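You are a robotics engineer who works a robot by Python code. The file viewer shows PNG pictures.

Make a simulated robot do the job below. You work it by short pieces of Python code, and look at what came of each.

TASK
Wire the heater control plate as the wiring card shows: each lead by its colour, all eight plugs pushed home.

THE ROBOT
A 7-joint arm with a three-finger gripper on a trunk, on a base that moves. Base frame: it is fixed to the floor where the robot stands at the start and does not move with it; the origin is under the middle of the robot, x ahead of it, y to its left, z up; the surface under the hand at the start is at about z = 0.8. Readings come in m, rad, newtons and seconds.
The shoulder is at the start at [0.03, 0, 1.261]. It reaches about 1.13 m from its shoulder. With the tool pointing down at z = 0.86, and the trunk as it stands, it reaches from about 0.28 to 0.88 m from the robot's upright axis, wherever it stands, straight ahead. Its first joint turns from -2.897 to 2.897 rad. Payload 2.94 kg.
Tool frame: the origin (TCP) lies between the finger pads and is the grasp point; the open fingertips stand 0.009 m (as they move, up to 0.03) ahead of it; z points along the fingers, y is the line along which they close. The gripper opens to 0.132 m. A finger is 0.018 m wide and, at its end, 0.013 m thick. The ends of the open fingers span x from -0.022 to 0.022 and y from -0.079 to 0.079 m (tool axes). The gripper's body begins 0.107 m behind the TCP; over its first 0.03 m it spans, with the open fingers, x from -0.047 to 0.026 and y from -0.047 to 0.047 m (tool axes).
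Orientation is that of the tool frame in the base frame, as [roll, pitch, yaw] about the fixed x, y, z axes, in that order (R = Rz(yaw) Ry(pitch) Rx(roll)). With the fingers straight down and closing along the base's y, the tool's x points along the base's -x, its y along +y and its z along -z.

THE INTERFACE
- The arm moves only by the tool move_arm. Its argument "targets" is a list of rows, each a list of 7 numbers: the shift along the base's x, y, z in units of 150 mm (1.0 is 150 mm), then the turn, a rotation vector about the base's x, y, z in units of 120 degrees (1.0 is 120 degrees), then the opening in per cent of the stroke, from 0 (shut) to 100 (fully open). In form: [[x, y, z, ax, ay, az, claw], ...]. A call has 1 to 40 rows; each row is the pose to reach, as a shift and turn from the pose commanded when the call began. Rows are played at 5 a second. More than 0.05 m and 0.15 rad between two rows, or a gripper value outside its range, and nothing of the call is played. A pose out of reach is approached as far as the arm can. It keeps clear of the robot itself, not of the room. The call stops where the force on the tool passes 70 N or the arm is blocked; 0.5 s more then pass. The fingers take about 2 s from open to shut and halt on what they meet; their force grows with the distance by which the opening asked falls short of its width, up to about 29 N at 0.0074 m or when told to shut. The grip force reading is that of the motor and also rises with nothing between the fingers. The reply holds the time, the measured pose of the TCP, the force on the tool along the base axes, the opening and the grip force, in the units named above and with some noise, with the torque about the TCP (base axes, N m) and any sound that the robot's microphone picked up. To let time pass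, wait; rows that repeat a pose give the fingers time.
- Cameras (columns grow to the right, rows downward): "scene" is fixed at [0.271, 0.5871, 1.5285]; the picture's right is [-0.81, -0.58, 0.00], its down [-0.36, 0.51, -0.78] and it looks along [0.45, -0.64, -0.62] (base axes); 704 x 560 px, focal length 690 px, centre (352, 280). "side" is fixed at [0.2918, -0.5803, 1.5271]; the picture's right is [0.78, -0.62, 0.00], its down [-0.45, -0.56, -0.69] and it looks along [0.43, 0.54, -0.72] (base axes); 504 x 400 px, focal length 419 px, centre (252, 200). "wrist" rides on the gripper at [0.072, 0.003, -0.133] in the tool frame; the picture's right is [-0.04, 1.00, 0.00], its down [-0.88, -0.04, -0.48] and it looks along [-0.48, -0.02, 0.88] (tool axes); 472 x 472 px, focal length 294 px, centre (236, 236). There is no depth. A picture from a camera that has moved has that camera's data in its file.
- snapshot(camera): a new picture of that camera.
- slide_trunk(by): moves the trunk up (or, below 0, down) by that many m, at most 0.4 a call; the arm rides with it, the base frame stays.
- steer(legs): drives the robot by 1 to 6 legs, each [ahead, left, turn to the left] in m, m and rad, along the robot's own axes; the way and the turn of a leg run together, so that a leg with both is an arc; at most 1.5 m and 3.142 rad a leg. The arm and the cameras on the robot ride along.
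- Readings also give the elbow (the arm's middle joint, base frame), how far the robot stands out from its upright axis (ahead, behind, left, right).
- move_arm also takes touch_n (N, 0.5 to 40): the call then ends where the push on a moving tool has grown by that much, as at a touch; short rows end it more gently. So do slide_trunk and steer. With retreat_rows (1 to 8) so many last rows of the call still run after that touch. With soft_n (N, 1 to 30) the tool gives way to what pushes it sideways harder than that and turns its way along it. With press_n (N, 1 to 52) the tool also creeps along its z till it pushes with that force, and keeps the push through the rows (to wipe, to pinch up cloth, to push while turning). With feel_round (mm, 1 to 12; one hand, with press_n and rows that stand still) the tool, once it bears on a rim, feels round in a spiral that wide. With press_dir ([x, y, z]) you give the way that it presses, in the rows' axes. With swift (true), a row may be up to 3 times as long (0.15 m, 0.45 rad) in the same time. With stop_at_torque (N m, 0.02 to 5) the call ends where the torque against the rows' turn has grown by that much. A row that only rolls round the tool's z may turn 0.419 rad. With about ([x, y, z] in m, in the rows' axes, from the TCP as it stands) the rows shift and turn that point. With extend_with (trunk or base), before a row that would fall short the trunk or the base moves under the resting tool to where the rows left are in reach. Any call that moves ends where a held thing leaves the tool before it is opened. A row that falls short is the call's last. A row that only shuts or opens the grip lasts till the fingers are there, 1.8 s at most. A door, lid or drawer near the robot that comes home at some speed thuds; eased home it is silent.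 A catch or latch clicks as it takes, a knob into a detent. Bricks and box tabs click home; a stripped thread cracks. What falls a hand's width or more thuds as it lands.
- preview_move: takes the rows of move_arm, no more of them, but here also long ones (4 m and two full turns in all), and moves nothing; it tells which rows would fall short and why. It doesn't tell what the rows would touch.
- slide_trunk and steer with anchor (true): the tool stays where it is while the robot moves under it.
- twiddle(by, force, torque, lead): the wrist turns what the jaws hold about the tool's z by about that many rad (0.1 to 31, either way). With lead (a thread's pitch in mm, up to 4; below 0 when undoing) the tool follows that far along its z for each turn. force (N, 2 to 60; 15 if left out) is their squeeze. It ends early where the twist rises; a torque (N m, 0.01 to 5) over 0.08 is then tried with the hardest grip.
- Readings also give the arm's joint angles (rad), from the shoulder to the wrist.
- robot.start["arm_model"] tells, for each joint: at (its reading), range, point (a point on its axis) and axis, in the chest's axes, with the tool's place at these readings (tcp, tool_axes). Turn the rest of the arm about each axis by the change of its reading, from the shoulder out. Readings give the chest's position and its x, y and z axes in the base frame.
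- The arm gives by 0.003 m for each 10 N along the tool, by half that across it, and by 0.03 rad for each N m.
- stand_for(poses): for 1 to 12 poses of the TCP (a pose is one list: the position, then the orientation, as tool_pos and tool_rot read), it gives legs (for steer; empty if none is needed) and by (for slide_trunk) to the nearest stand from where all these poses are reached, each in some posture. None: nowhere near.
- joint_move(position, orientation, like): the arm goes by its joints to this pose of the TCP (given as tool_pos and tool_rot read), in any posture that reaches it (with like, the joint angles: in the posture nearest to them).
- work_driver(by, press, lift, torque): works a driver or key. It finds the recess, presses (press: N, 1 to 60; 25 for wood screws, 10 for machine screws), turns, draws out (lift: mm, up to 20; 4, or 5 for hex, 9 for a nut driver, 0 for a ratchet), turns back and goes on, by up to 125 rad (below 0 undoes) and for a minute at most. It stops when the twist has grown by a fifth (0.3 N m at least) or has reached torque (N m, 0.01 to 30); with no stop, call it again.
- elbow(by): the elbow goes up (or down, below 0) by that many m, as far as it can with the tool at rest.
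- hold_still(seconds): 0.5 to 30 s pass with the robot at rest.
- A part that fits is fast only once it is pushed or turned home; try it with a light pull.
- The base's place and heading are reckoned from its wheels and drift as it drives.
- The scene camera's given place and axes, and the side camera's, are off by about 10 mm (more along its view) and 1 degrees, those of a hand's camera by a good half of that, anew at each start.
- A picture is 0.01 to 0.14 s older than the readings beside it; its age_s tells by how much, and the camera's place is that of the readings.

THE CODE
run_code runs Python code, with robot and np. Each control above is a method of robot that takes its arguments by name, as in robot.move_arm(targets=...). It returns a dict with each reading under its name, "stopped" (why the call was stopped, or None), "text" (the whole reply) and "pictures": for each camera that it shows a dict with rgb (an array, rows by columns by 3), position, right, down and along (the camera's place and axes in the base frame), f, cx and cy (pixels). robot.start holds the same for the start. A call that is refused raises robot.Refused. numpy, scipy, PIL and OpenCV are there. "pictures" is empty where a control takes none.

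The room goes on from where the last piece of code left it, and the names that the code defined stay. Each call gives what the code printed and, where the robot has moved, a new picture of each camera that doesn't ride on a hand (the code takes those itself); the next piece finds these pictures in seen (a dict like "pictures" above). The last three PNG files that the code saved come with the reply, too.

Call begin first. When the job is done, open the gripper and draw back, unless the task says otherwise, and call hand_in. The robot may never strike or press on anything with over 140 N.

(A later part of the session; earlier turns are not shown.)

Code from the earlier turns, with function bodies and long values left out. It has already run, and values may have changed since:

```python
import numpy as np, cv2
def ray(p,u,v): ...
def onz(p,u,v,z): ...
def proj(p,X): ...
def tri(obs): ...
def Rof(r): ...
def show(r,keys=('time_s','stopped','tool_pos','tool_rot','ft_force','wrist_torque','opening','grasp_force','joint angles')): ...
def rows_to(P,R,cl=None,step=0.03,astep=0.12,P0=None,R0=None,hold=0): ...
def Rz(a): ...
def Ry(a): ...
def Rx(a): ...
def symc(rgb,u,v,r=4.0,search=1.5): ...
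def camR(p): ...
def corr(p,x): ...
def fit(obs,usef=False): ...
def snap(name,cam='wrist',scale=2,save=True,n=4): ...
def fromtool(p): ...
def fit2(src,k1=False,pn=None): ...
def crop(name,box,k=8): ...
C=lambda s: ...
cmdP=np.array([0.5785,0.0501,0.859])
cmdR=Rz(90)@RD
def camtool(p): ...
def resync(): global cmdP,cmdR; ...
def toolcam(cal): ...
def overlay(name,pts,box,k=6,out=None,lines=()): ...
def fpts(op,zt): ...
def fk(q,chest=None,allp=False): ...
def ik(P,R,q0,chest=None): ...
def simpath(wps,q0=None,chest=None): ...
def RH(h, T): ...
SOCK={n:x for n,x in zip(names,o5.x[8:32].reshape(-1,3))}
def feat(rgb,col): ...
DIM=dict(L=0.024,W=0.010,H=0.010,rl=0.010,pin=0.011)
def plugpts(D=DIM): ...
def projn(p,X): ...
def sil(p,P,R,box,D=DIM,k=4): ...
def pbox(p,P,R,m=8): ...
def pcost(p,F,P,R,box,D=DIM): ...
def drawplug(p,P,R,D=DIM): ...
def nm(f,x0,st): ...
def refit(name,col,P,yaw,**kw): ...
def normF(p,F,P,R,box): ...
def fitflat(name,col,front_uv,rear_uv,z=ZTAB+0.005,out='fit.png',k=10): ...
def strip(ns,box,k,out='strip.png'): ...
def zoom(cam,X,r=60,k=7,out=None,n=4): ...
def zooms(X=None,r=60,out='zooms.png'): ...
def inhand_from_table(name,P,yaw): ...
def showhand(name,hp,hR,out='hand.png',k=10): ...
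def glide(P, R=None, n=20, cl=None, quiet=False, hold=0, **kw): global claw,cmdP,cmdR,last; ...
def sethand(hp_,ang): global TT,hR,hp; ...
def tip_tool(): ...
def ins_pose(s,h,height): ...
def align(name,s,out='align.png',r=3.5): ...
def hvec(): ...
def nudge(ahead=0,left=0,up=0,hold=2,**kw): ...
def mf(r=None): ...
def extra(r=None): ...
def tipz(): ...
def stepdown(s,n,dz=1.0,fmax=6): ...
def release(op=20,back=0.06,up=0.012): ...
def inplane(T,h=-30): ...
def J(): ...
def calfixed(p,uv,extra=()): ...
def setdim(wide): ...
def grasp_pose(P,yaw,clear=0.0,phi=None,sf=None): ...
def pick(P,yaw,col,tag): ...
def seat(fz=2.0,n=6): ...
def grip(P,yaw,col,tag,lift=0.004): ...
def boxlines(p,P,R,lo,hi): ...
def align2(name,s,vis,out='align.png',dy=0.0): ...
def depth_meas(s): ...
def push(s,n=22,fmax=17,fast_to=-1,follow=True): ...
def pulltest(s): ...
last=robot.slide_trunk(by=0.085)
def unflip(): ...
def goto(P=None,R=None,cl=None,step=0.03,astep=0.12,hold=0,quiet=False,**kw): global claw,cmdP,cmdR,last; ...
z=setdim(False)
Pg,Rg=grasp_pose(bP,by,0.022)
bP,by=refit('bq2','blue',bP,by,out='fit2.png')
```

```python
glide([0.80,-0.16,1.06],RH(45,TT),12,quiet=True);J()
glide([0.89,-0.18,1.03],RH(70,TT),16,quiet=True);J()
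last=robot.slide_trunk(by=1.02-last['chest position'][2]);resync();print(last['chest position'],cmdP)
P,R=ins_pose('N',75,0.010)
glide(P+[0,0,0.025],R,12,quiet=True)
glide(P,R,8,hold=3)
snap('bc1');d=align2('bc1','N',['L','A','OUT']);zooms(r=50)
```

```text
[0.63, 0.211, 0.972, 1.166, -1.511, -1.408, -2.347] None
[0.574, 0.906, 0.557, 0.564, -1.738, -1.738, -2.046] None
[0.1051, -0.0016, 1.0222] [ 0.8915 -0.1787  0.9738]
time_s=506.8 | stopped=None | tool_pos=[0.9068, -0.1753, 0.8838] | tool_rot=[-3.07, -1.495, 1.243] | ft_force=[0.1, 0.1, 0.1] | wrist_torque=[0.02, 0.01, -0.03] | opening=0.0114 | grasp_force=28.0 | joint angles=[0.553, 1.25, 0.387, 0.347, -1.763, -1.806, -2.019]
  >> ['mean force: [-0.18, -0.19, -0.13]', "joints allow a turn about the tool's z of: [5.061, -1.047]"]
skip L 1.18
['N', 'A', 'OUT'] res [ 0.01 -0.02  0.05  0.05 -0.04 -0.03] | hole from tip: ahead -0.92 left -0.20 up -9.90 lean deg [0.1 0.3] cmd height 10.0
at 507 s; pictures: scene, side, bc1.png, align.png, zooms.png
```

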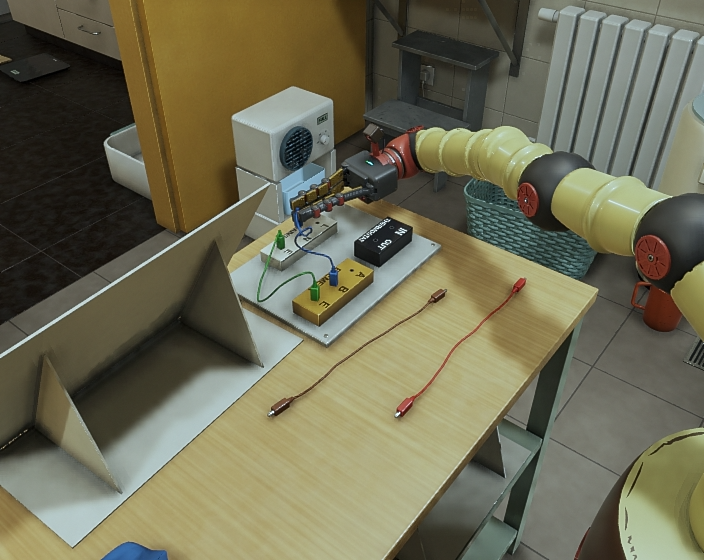

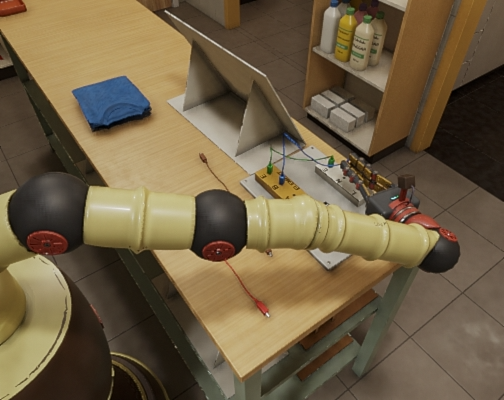

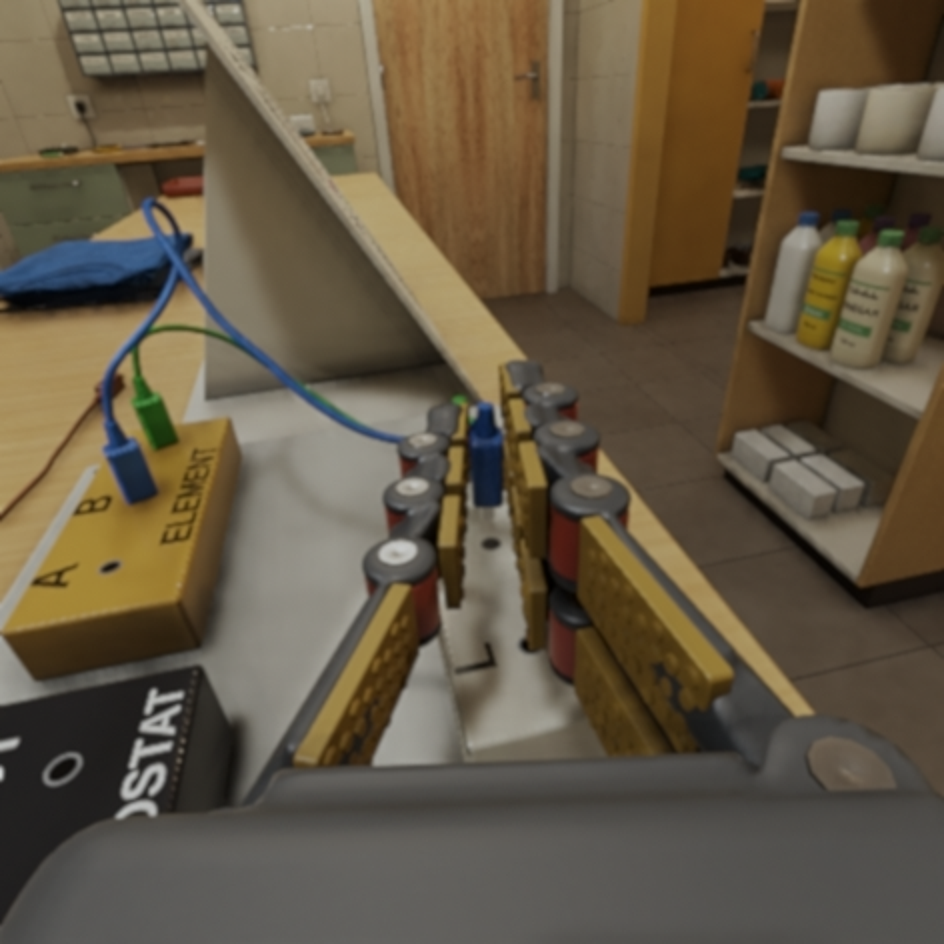

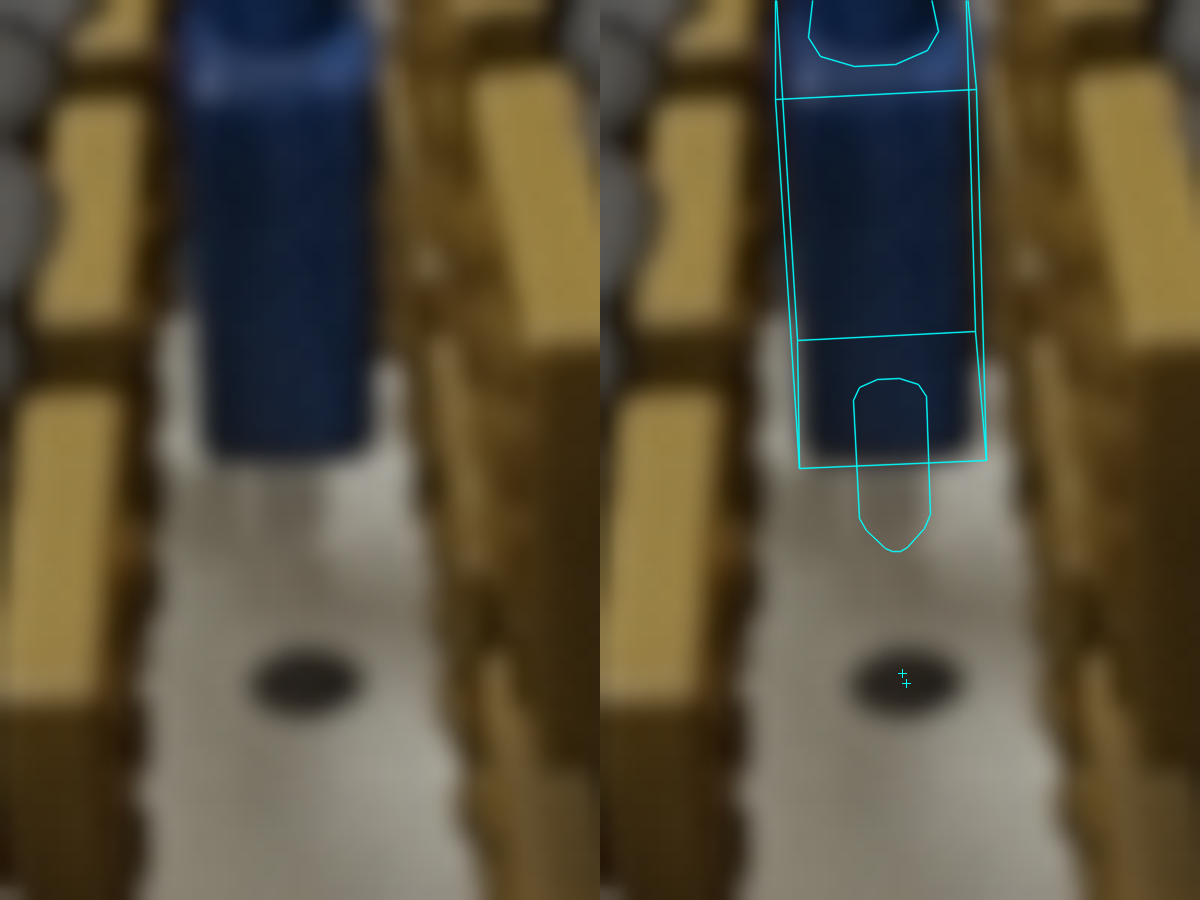

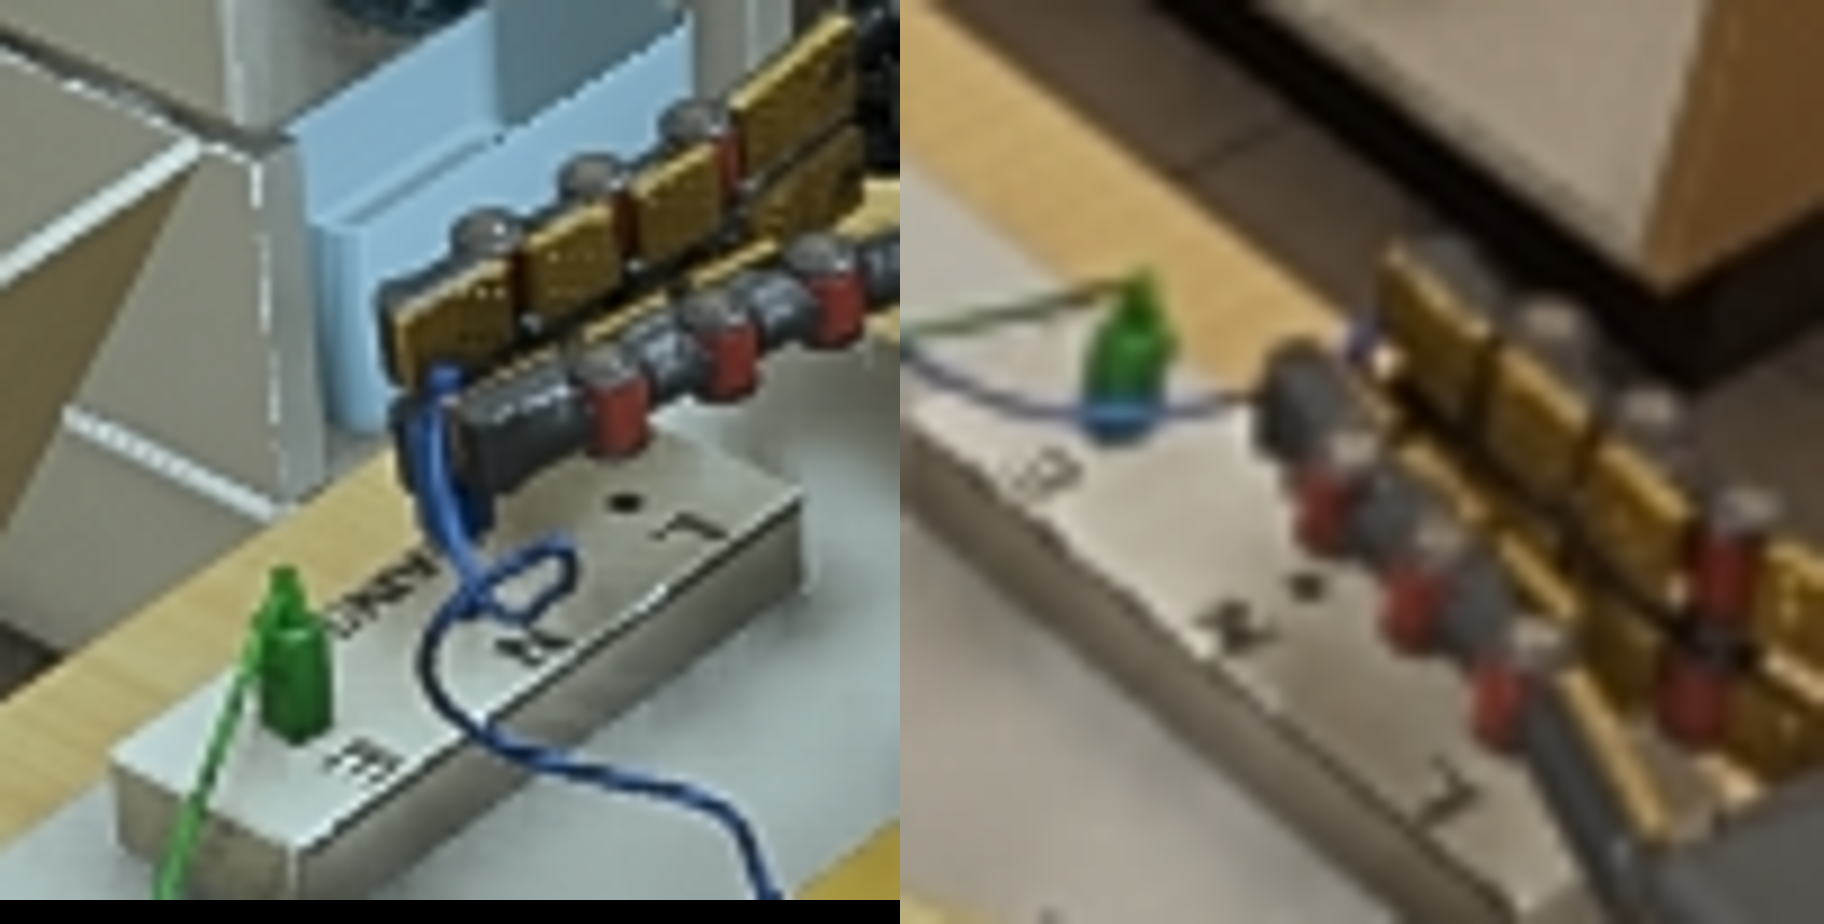

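```python
nudge(d[0]+0.7,d[1]-0.1,-5,hold=3);snap('bc2',save=False);d=align2('bc2','N',['A','OUT'],out=None)
nudge(np.clip(d[0]+0.7,-1,1),np.clip(d[1]-0.1,-1,1),0)
ok=push('N');print(ok)
if ok: pulltest('N');release(op=18,back=0.04,up=0.035)
snap('br2');zooms(SOCK['N']+[-0.04,0.02,0.02],r=70)
```

```text
['N', 'A', 'OUT'] res [ 0.   -0.04  0.05  0.1  -0.05 -0.05] | hole from tip: ahead -1.20 left -0.29 up -4.63 lean deg [0.1 0.3] cmd height 5.0
cmd 0.0 meas 1.2 F [0.  0.9 0.8] 0.0114 []
cmd 1.0 meas 1.2 F [-0.4 -1.1  0.3] 0.0114 []
cmd 2.0 meas 3.4 F [ 0.9 -0.7  1.8] 0.0114 []
cmd 3.0 meas 3.7 F [ 0.3 -1.7  2.6] 0.0114 []
cmd 4.0 meas 3.0 F [-0.3  1.4  3.5] 0.0114 []
cmd 5.0 meas 3.4 F [-0.1 -1.3  4.6] 0.0114 []
cmd 6.0 meas 3.9 F [-1.3  0.1  6.1] 0.0114 []
cmd 7.0 meas 5.2 F [1.  1.2 6.3] 0.0114 []
cmd 8.0 meas 5.6 F [1.5 1.1 7.5] 0.0114 []
cmd 9.0 meas 5.7 F [-0.9  1.3  7.8] 0.0114 []
cmd 10.0 meas 6.9 F [-1.3  1.5  9.8] 0.0114 []
cmd 11.0 meas 9.7 F [1.2 1.6 7.6] 0.0114 ['heard: snap']
cmd 12.0 meas 9.7 F [-0.9  0.9  8. ] 0.0114 []
cmd 13.0 meas 9.9 F [-1.6  1.2  8.4] 0.0114 []
cmd 14.0 meas 10.0 F [-0.1 -0.4 10.6] 0.0114 []
cmd 15.0 meas 10.0 F [ 0.2 -0.5 10.8] 0.0114 []
cmd 16.0 meas 10.1 F [-0.8  1.4 14.9] 0.0114 []
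True
cmd 9.8 meas 9.9 F [1.1 0.1 0.8] []
cmd 9.0 meas 9.9 F [ 1.2 -0.3  1.2] []
cmd 8.2 meas 10.0 F [-0.  -2.4 -1. ] []
cmd 7.4 meas 9.9 F [-0.3 -3.  -3.7] []
unloaded [ 2.97 -1.03 -1.57]
opened 0.0241 [ 0.9  -0.42 -0.22] []
time_s=542.8 | stopped=None | tool_pos=[0.897, -0.2157, 0.9019] | tool_rot=[-3.075, -1.497, 1.246] | ft_force=[0.4, 0.1, -0.5] | wrist_torque=[0.0, 0.0, 0.02] | opening=0.0241 | grasp_force=0.1 | joint angles=[0.6, 1.304, 0.307, 0.312, -1.766, -1.859, -1.967]
  >> ['mean force: [0.33, -0.47, 0.62]', "joints allow a turn about the tool's z of: [4.887, -1.047]"]
at 543 s; pictures: scene, side, br2.png, zooms.png
```

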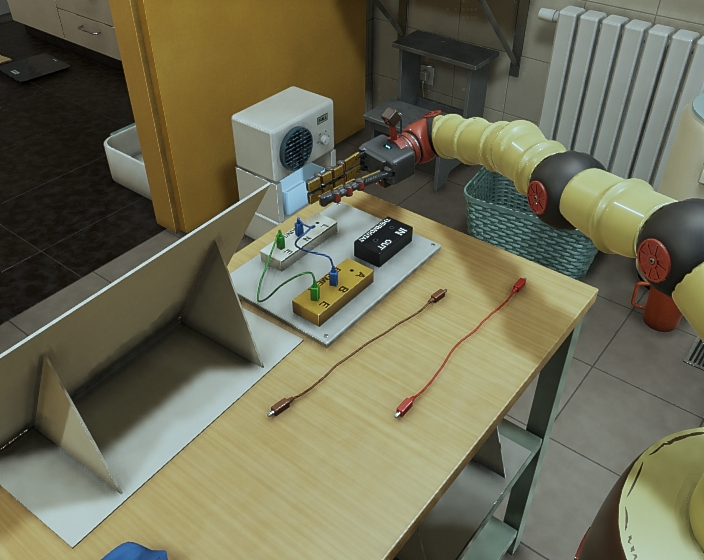

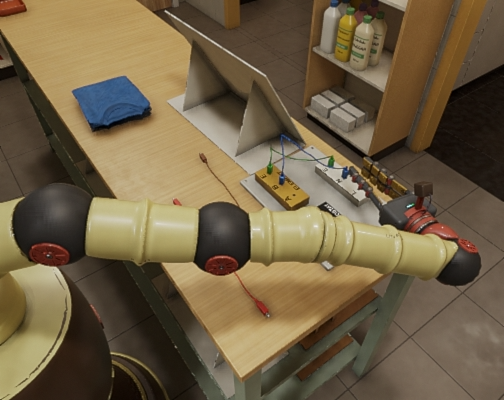

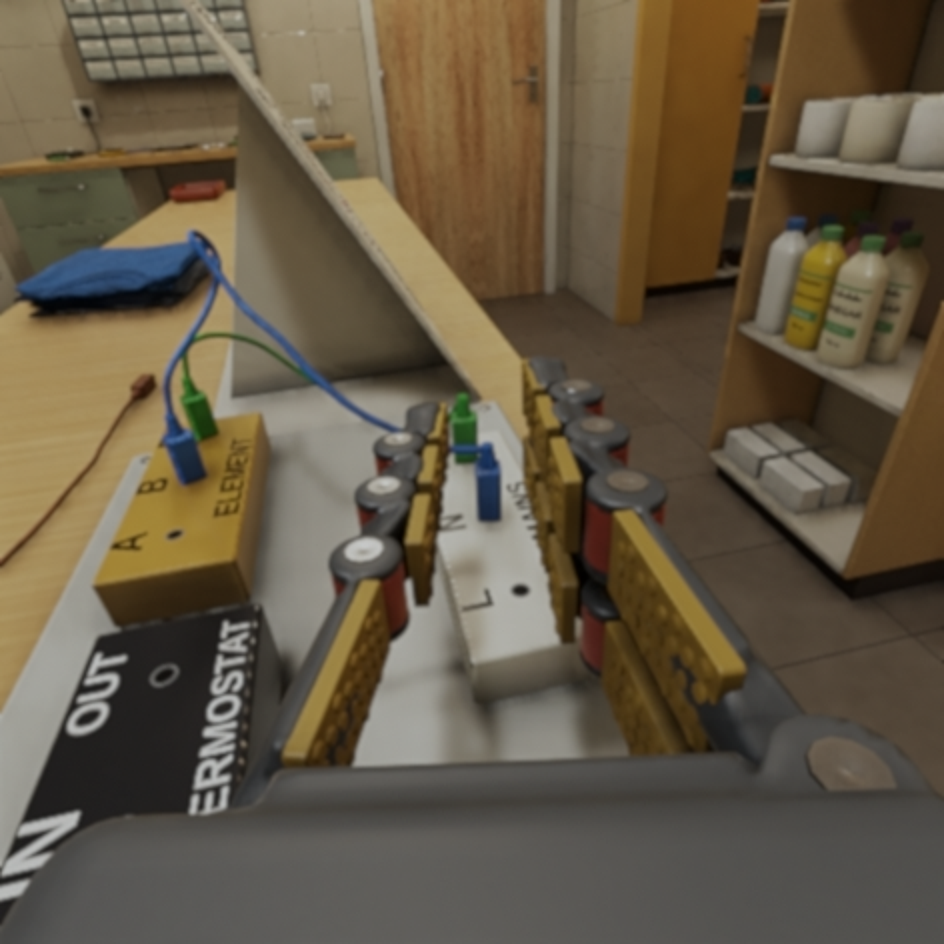

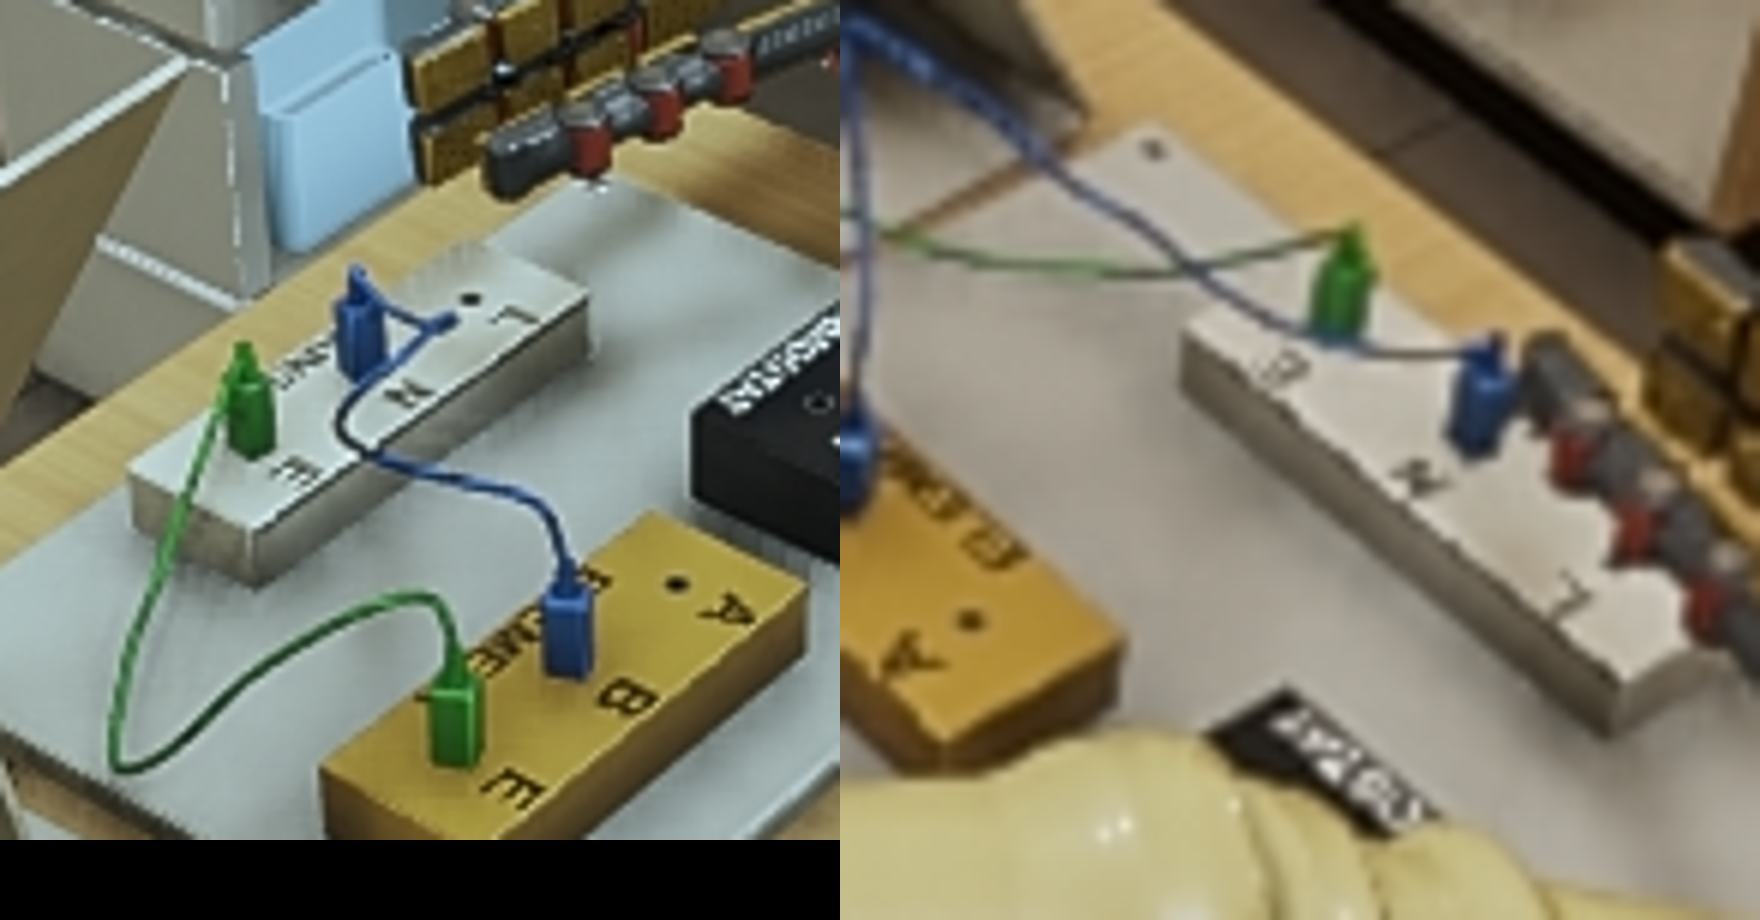

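```python
last=robot.slide_trunk(by=0.09);resync();print(cmdP)
goto([0.85,-0.23,1.05],RH(62,84),quiet=True);J()
goto([0.70,-0.14,1.05],Rz(40)@inplane(84),quiet=True);J()
goto([0.66,-0.06,1.05],inplane(84),quiet=True);J()
goto([0.66,-0.06,1.05],inplane(0),quiet=True);J()
goto([0.62,-0.13,1.02],RH(-130,0),quiet=True);J()
goto([0.64,-0.17,0.97],RH(-230,0),cl=30,quiet=True);J()
goto([0.653,-0.165,0.88],RH(88,-3),hold=3);snap('np1')
```

```text
[ 0.8976 -0.2152  0.9914]
[0.668, 0.775, 0.651, 0.744, -1.758, -1.656, -2.19] None
[0.696, 0.003, 1.056, 1.597, -1.351, -1.337, -2.26] None
[0.127, -0.419, 1.227, 2.023, -0.012, -1.159, -2.738] None
[0.12, 0.061, 0.49, 1.63, 0.002, 0.958, -2.738] None
[0.265, 0.024, 0.534, 1.705, 0.002, 0.871, -1.141] None
[0.326, 0.138, 0.564, 1.637, -0.003, 0.799, 0.552] None
time_s=563.0 | stopped=None | tool_pos=[0.6501, -0.1654, 0.8813] | tool_rot=[-3.139, 0.05, 1.54] | ft_force=[-0.3, 0.3, 0.4] | wrist_torque=[0.06, 0.02, -0.01] | opening=0.0404 | grasp_force=0.0 | joint angles=[0.288, 0.257, 0.642, 1.593, -0.082, 0.635, 1.384]
  >> ['mean force: [0.13, -0.19, -0.28]', "joints allow a turn about the tool's z of: [1.571, -4.363]"]
at 563 s; pictures: scene, side, np1.png
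```

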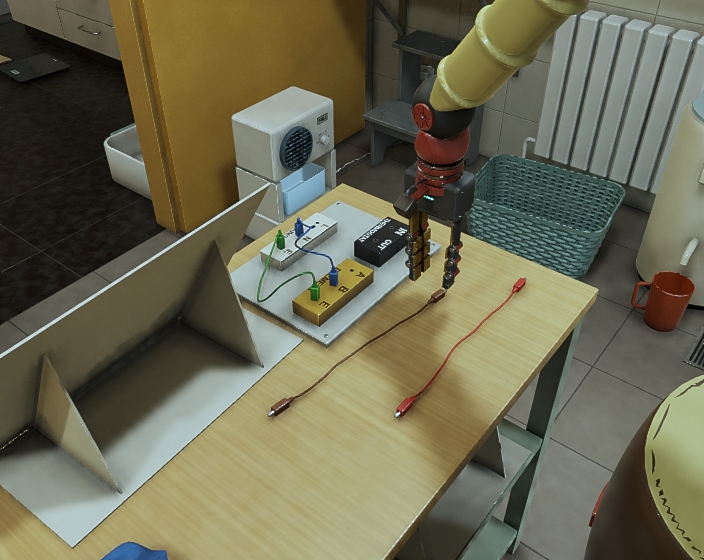

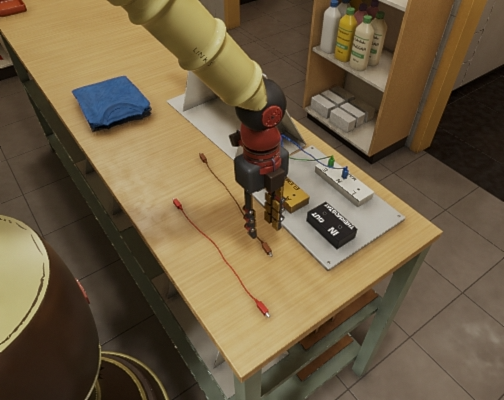

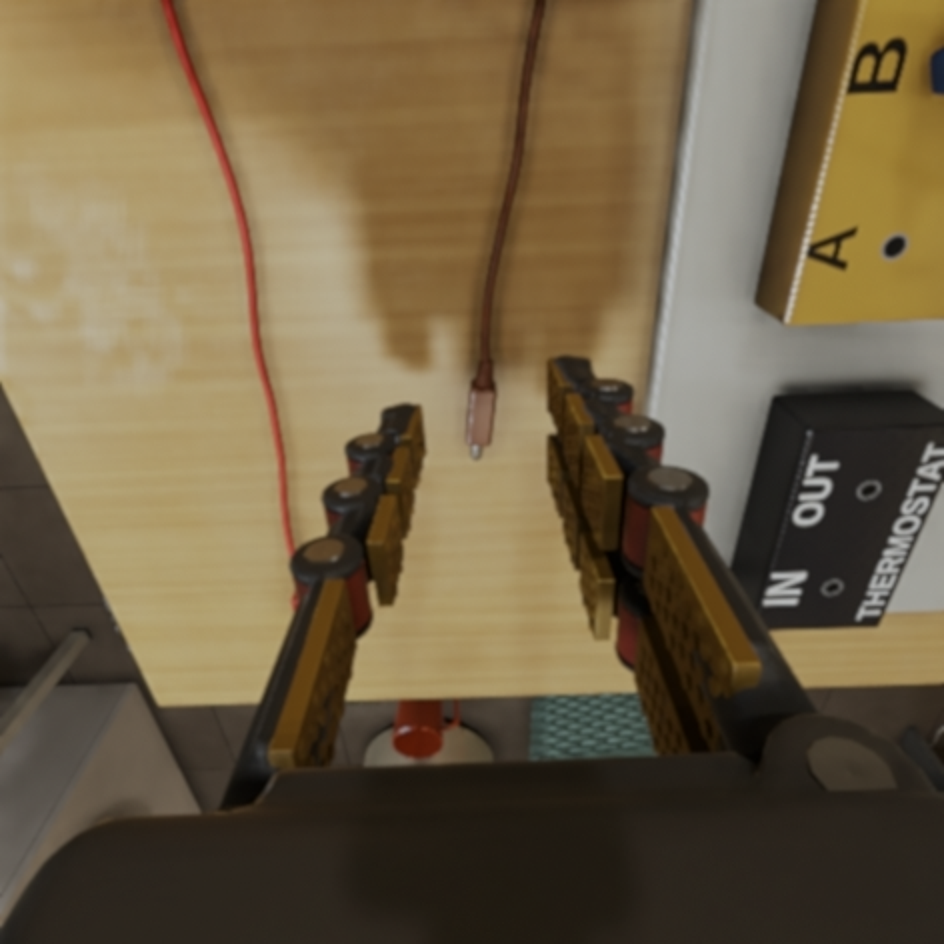

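```python
def feat(rgb,col):
    f=rgb.astype(float)+8;s=f.sum(2);r,g,b=f[...,0]/s,f[...,1]/s,f[...,2]/s
    return {'green':g-r,'blue':b-r,'red':r+b-2*g,'brown':r+1.3*b-2.3*g}[col]
z=setdim(False);PHI=4.5;SF=0.0232
nP,ny=fitflat('np1','brown',(239,222),(241.5,193),z=z,out=None)
Pg,Rg=grasp_pose(nP,ny,0.022)
goto(Pg,Rg,cl=21,hold=4,quiet=True);snap('np2',save=False);nP,ny=refit('np2','brown',nP,ny,out='fit2.png')
pick(nP,ny,'brown','np');crop('npa',(200,165,290,285),8).save('pick.png')
```

```text
np1 brown front [ 0.6463 -0.1937  0.8069] yaw -100.2 cost 0.072
np2 brown front [ 0.6474 -0.1932  0.8069] yaw -100.9 cost 0.067
RESYNC off 0.0048
time_s=568.1 | stopped=stopped in row 11: the force on the tool changed by as much as was asked; the commanded pose now lies on the row's line, as far along as the tool got | tool_pos=[0.6514, -0.1683, 0.8306] | tool_rot=[-3.137, 0.079, 1.381] | ft_force=[-0.3, 0.4, 0.3] | wrist_torque=[0.03, -0.01, -0.03] | opening=0.0187 | grasp_force=0.1 | joint angles=[0.281, 0.333, 0.684, 1.555, -0.143, 0.565, 1.602]
  >> ["joints allow a turn about the tool's z of: [1.396, -4.538]", "stopped in row 11: the force on the tool changed by as much as was asked; the commanded pose now lies on the row's line, as far along as the tool got"]
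touch at [ 0.6509 -0.169   0.8302] expected 0.8298407102504203
at 568 s; pictures: scene, side, fit2.png, pick.png
```

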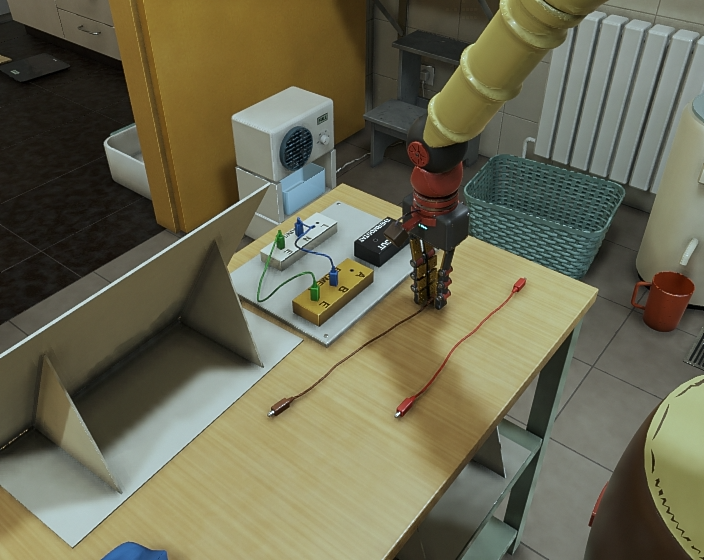

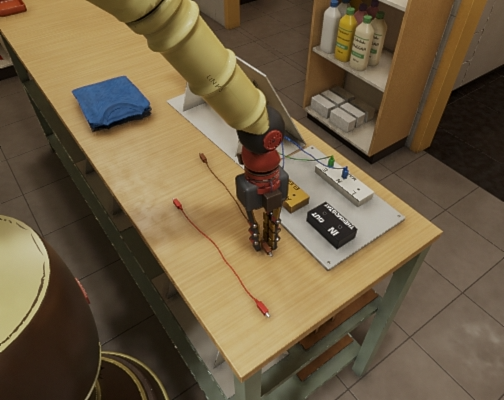

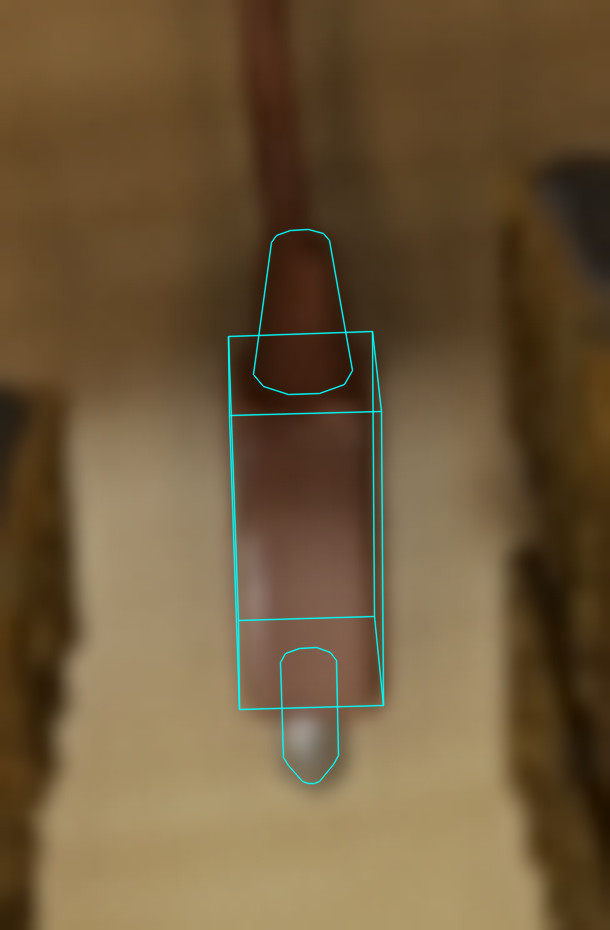

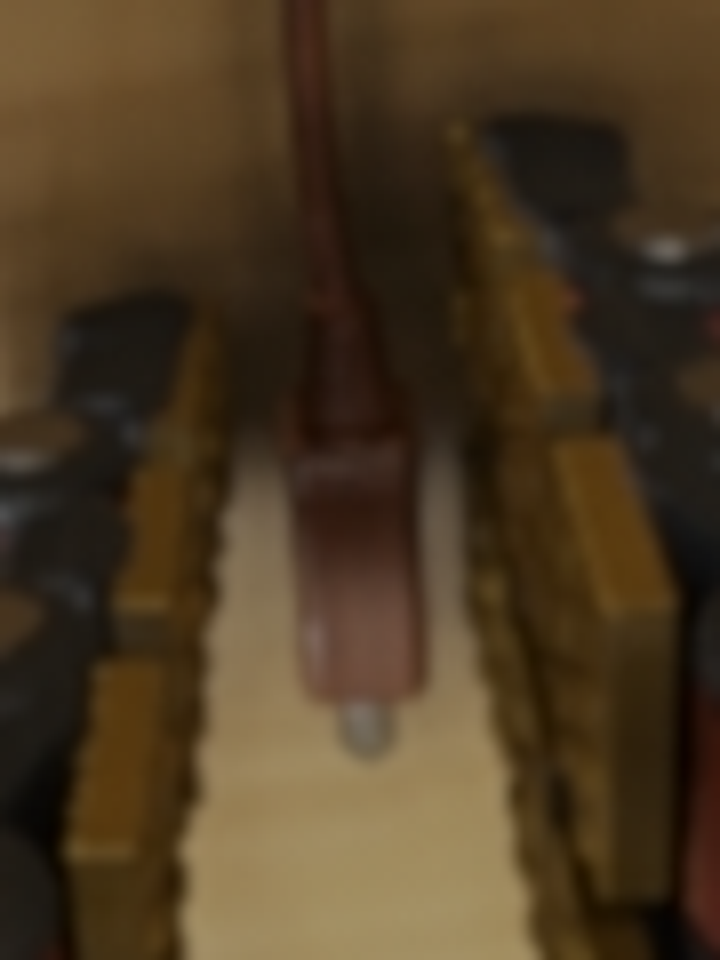

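```python
goto(cmdP+[0,0,0.001],quiet=True,hold=1)
goto(cmdP-Rz(ny)@[0.0004,0,0]+cmdR[:,1]*0.0005,quiet=True,hold=2)
goto(cl=(DIM['W']+0.004)/0.132*100,hold=4,quiet=True);print(last['opening'],mf())
seat(1.2,8)
grip(nP,ny,'brown','np',0.010)
```

```text
0.0151 [ 0.03 -0.08  0.41]
seated [ 0.6514 -0.1687  0.8292] [0.6518, -0.1679, 0.8296] [ 0.18 -0.36  1.8 ] 0.0151
0.011 15.5 [-0.11 -0.13  1.66]
0.011 27.6 [-0.09  0.07  0.17]
npb brown front [ 0.6454 -0.1952  0.8069] yaw -102.5 cost 0.092
in hand [-0.0256 -0.001   0.0251] 4.589493398601515 -0.03160677183338762
0.011 26.7 []
at 582 s; pictures: scene, side, hand.png
```

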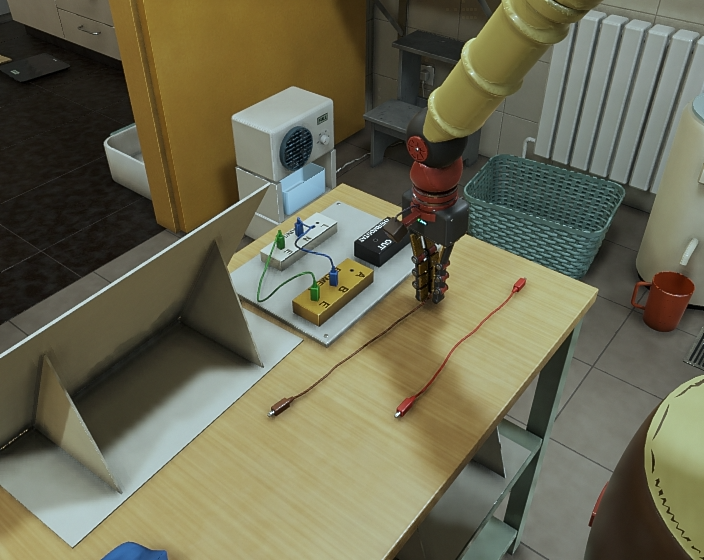

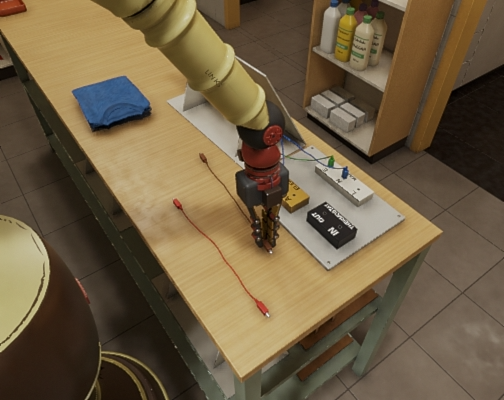

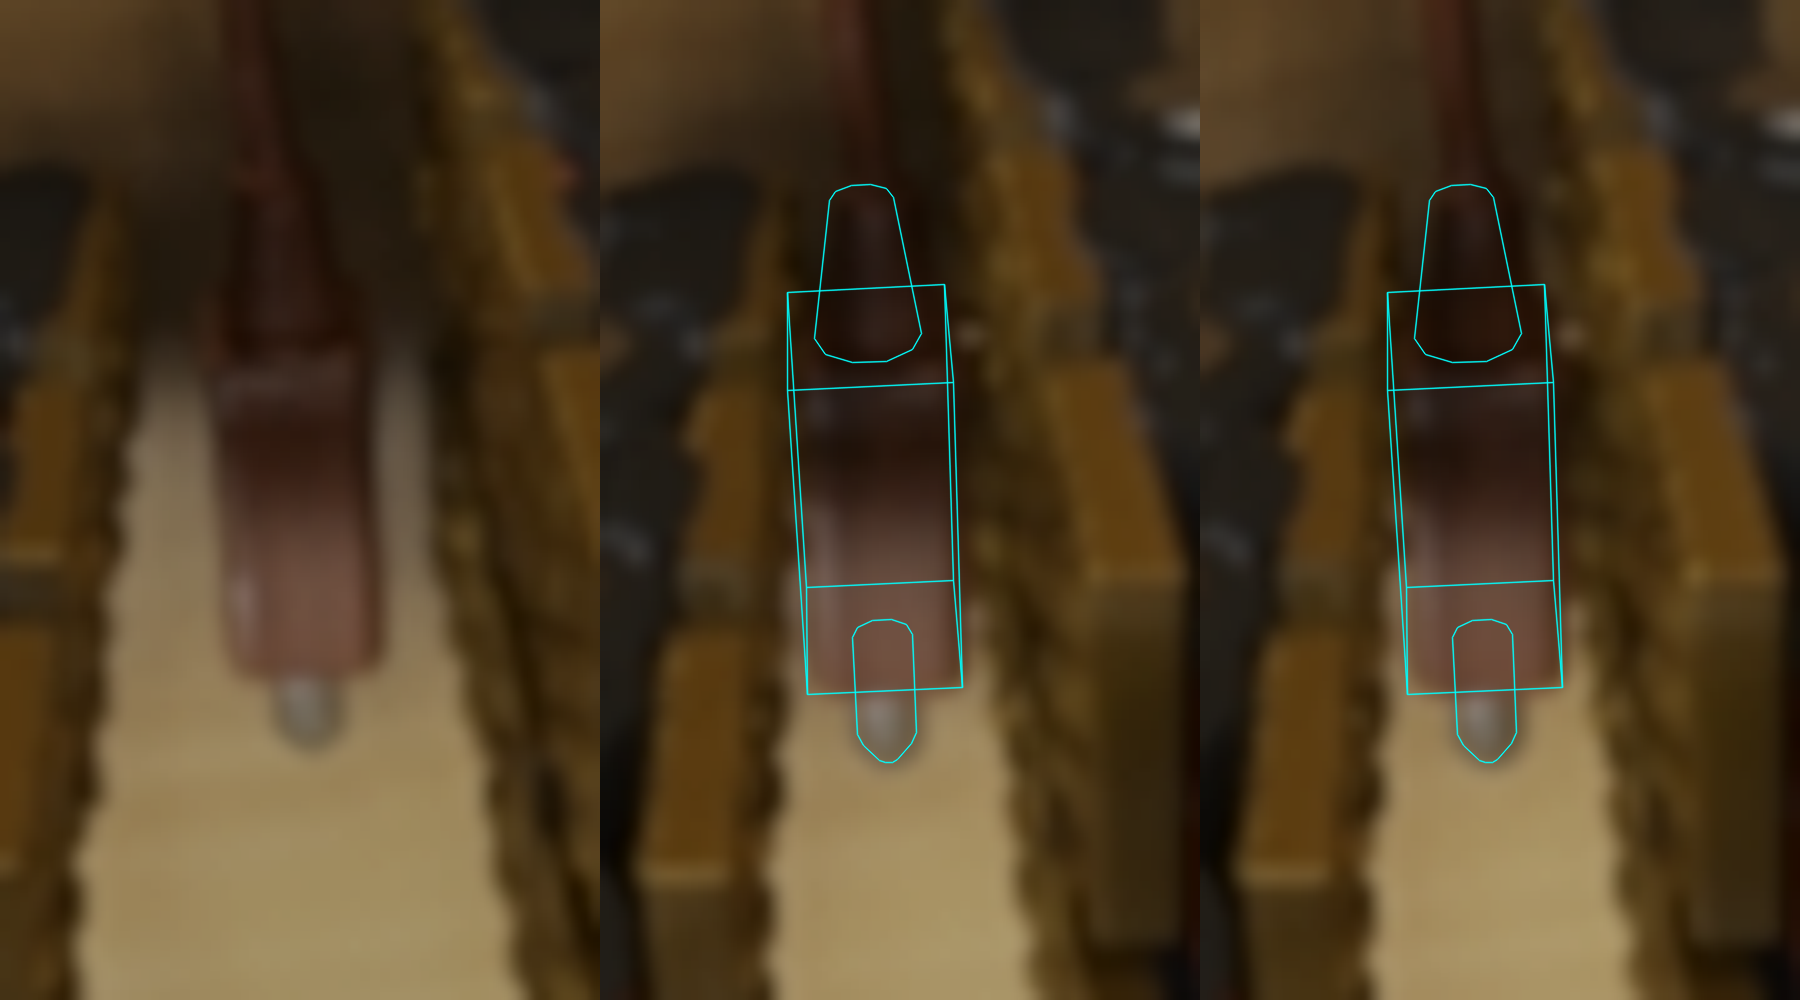

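```python
sethand([-0.0253,-0.0006,0.0245],4.5)
glide([0.605,-0.355,0.87],RH(80,-3),24,quiet=True);J();snap('s1','scene',save=False)
glide([0.65,-0.29,0.94],RH(50,20),14,quiet=True);J()
glide([0.72,-0.265,0.93],RH(15,TT),24,quiet=True);J()
P,R=ins_pose('IN',15,0.010)
glide(P+[0,0,0.02],R,12,quiet=True)
glide(P,R,8,hold=3)
snap('nb1');d=align2('nb1','IN',['OUT','A','L']);zooms(r=50)
```

```text
[0.623, 0.363, 0.609, 1.482, -0.077, 0.66, 1.183] None
[0.665, 0.291, 0.571, 1.503, 0.487, 0.815, 1.26] None
[0.789, 0.346, 1.079, 1.414, 2.063, 1.346, 0.26] None
time_s=600.6 | stopped=None | tool_pos=[0.7666, -0.2629, 0.8941] | tool_rot=[3.085, -1.492, 0.31] | ft_force=[-0.4, 0.5, -0.6] | wrist_torque=[-0.02, 0.0, -0.01] | opening=0.011 | grasp_force=27.4 | joint angles=[0.723, 0.489, 1.047, 1.283, 2.124, 1.319, 0.265]
  >> ['mean force: [-0.7, -0.22, -0.31]', "joints allow a turn about the tool's z of: [2.793, -3.491]"]
skip L 2.23
['IN', 'OUT', 'A'] res [-0.07  0.02  0.1  -0.07 -0.02  0.05] | hole from tip: ahead -2.22 left 0.27 up -11.24 lean deg [ 0.1 -0.3] cmd height 10.0
at 601 s; pictures: scene, side, nb1.png, align.png, zooms.png
```

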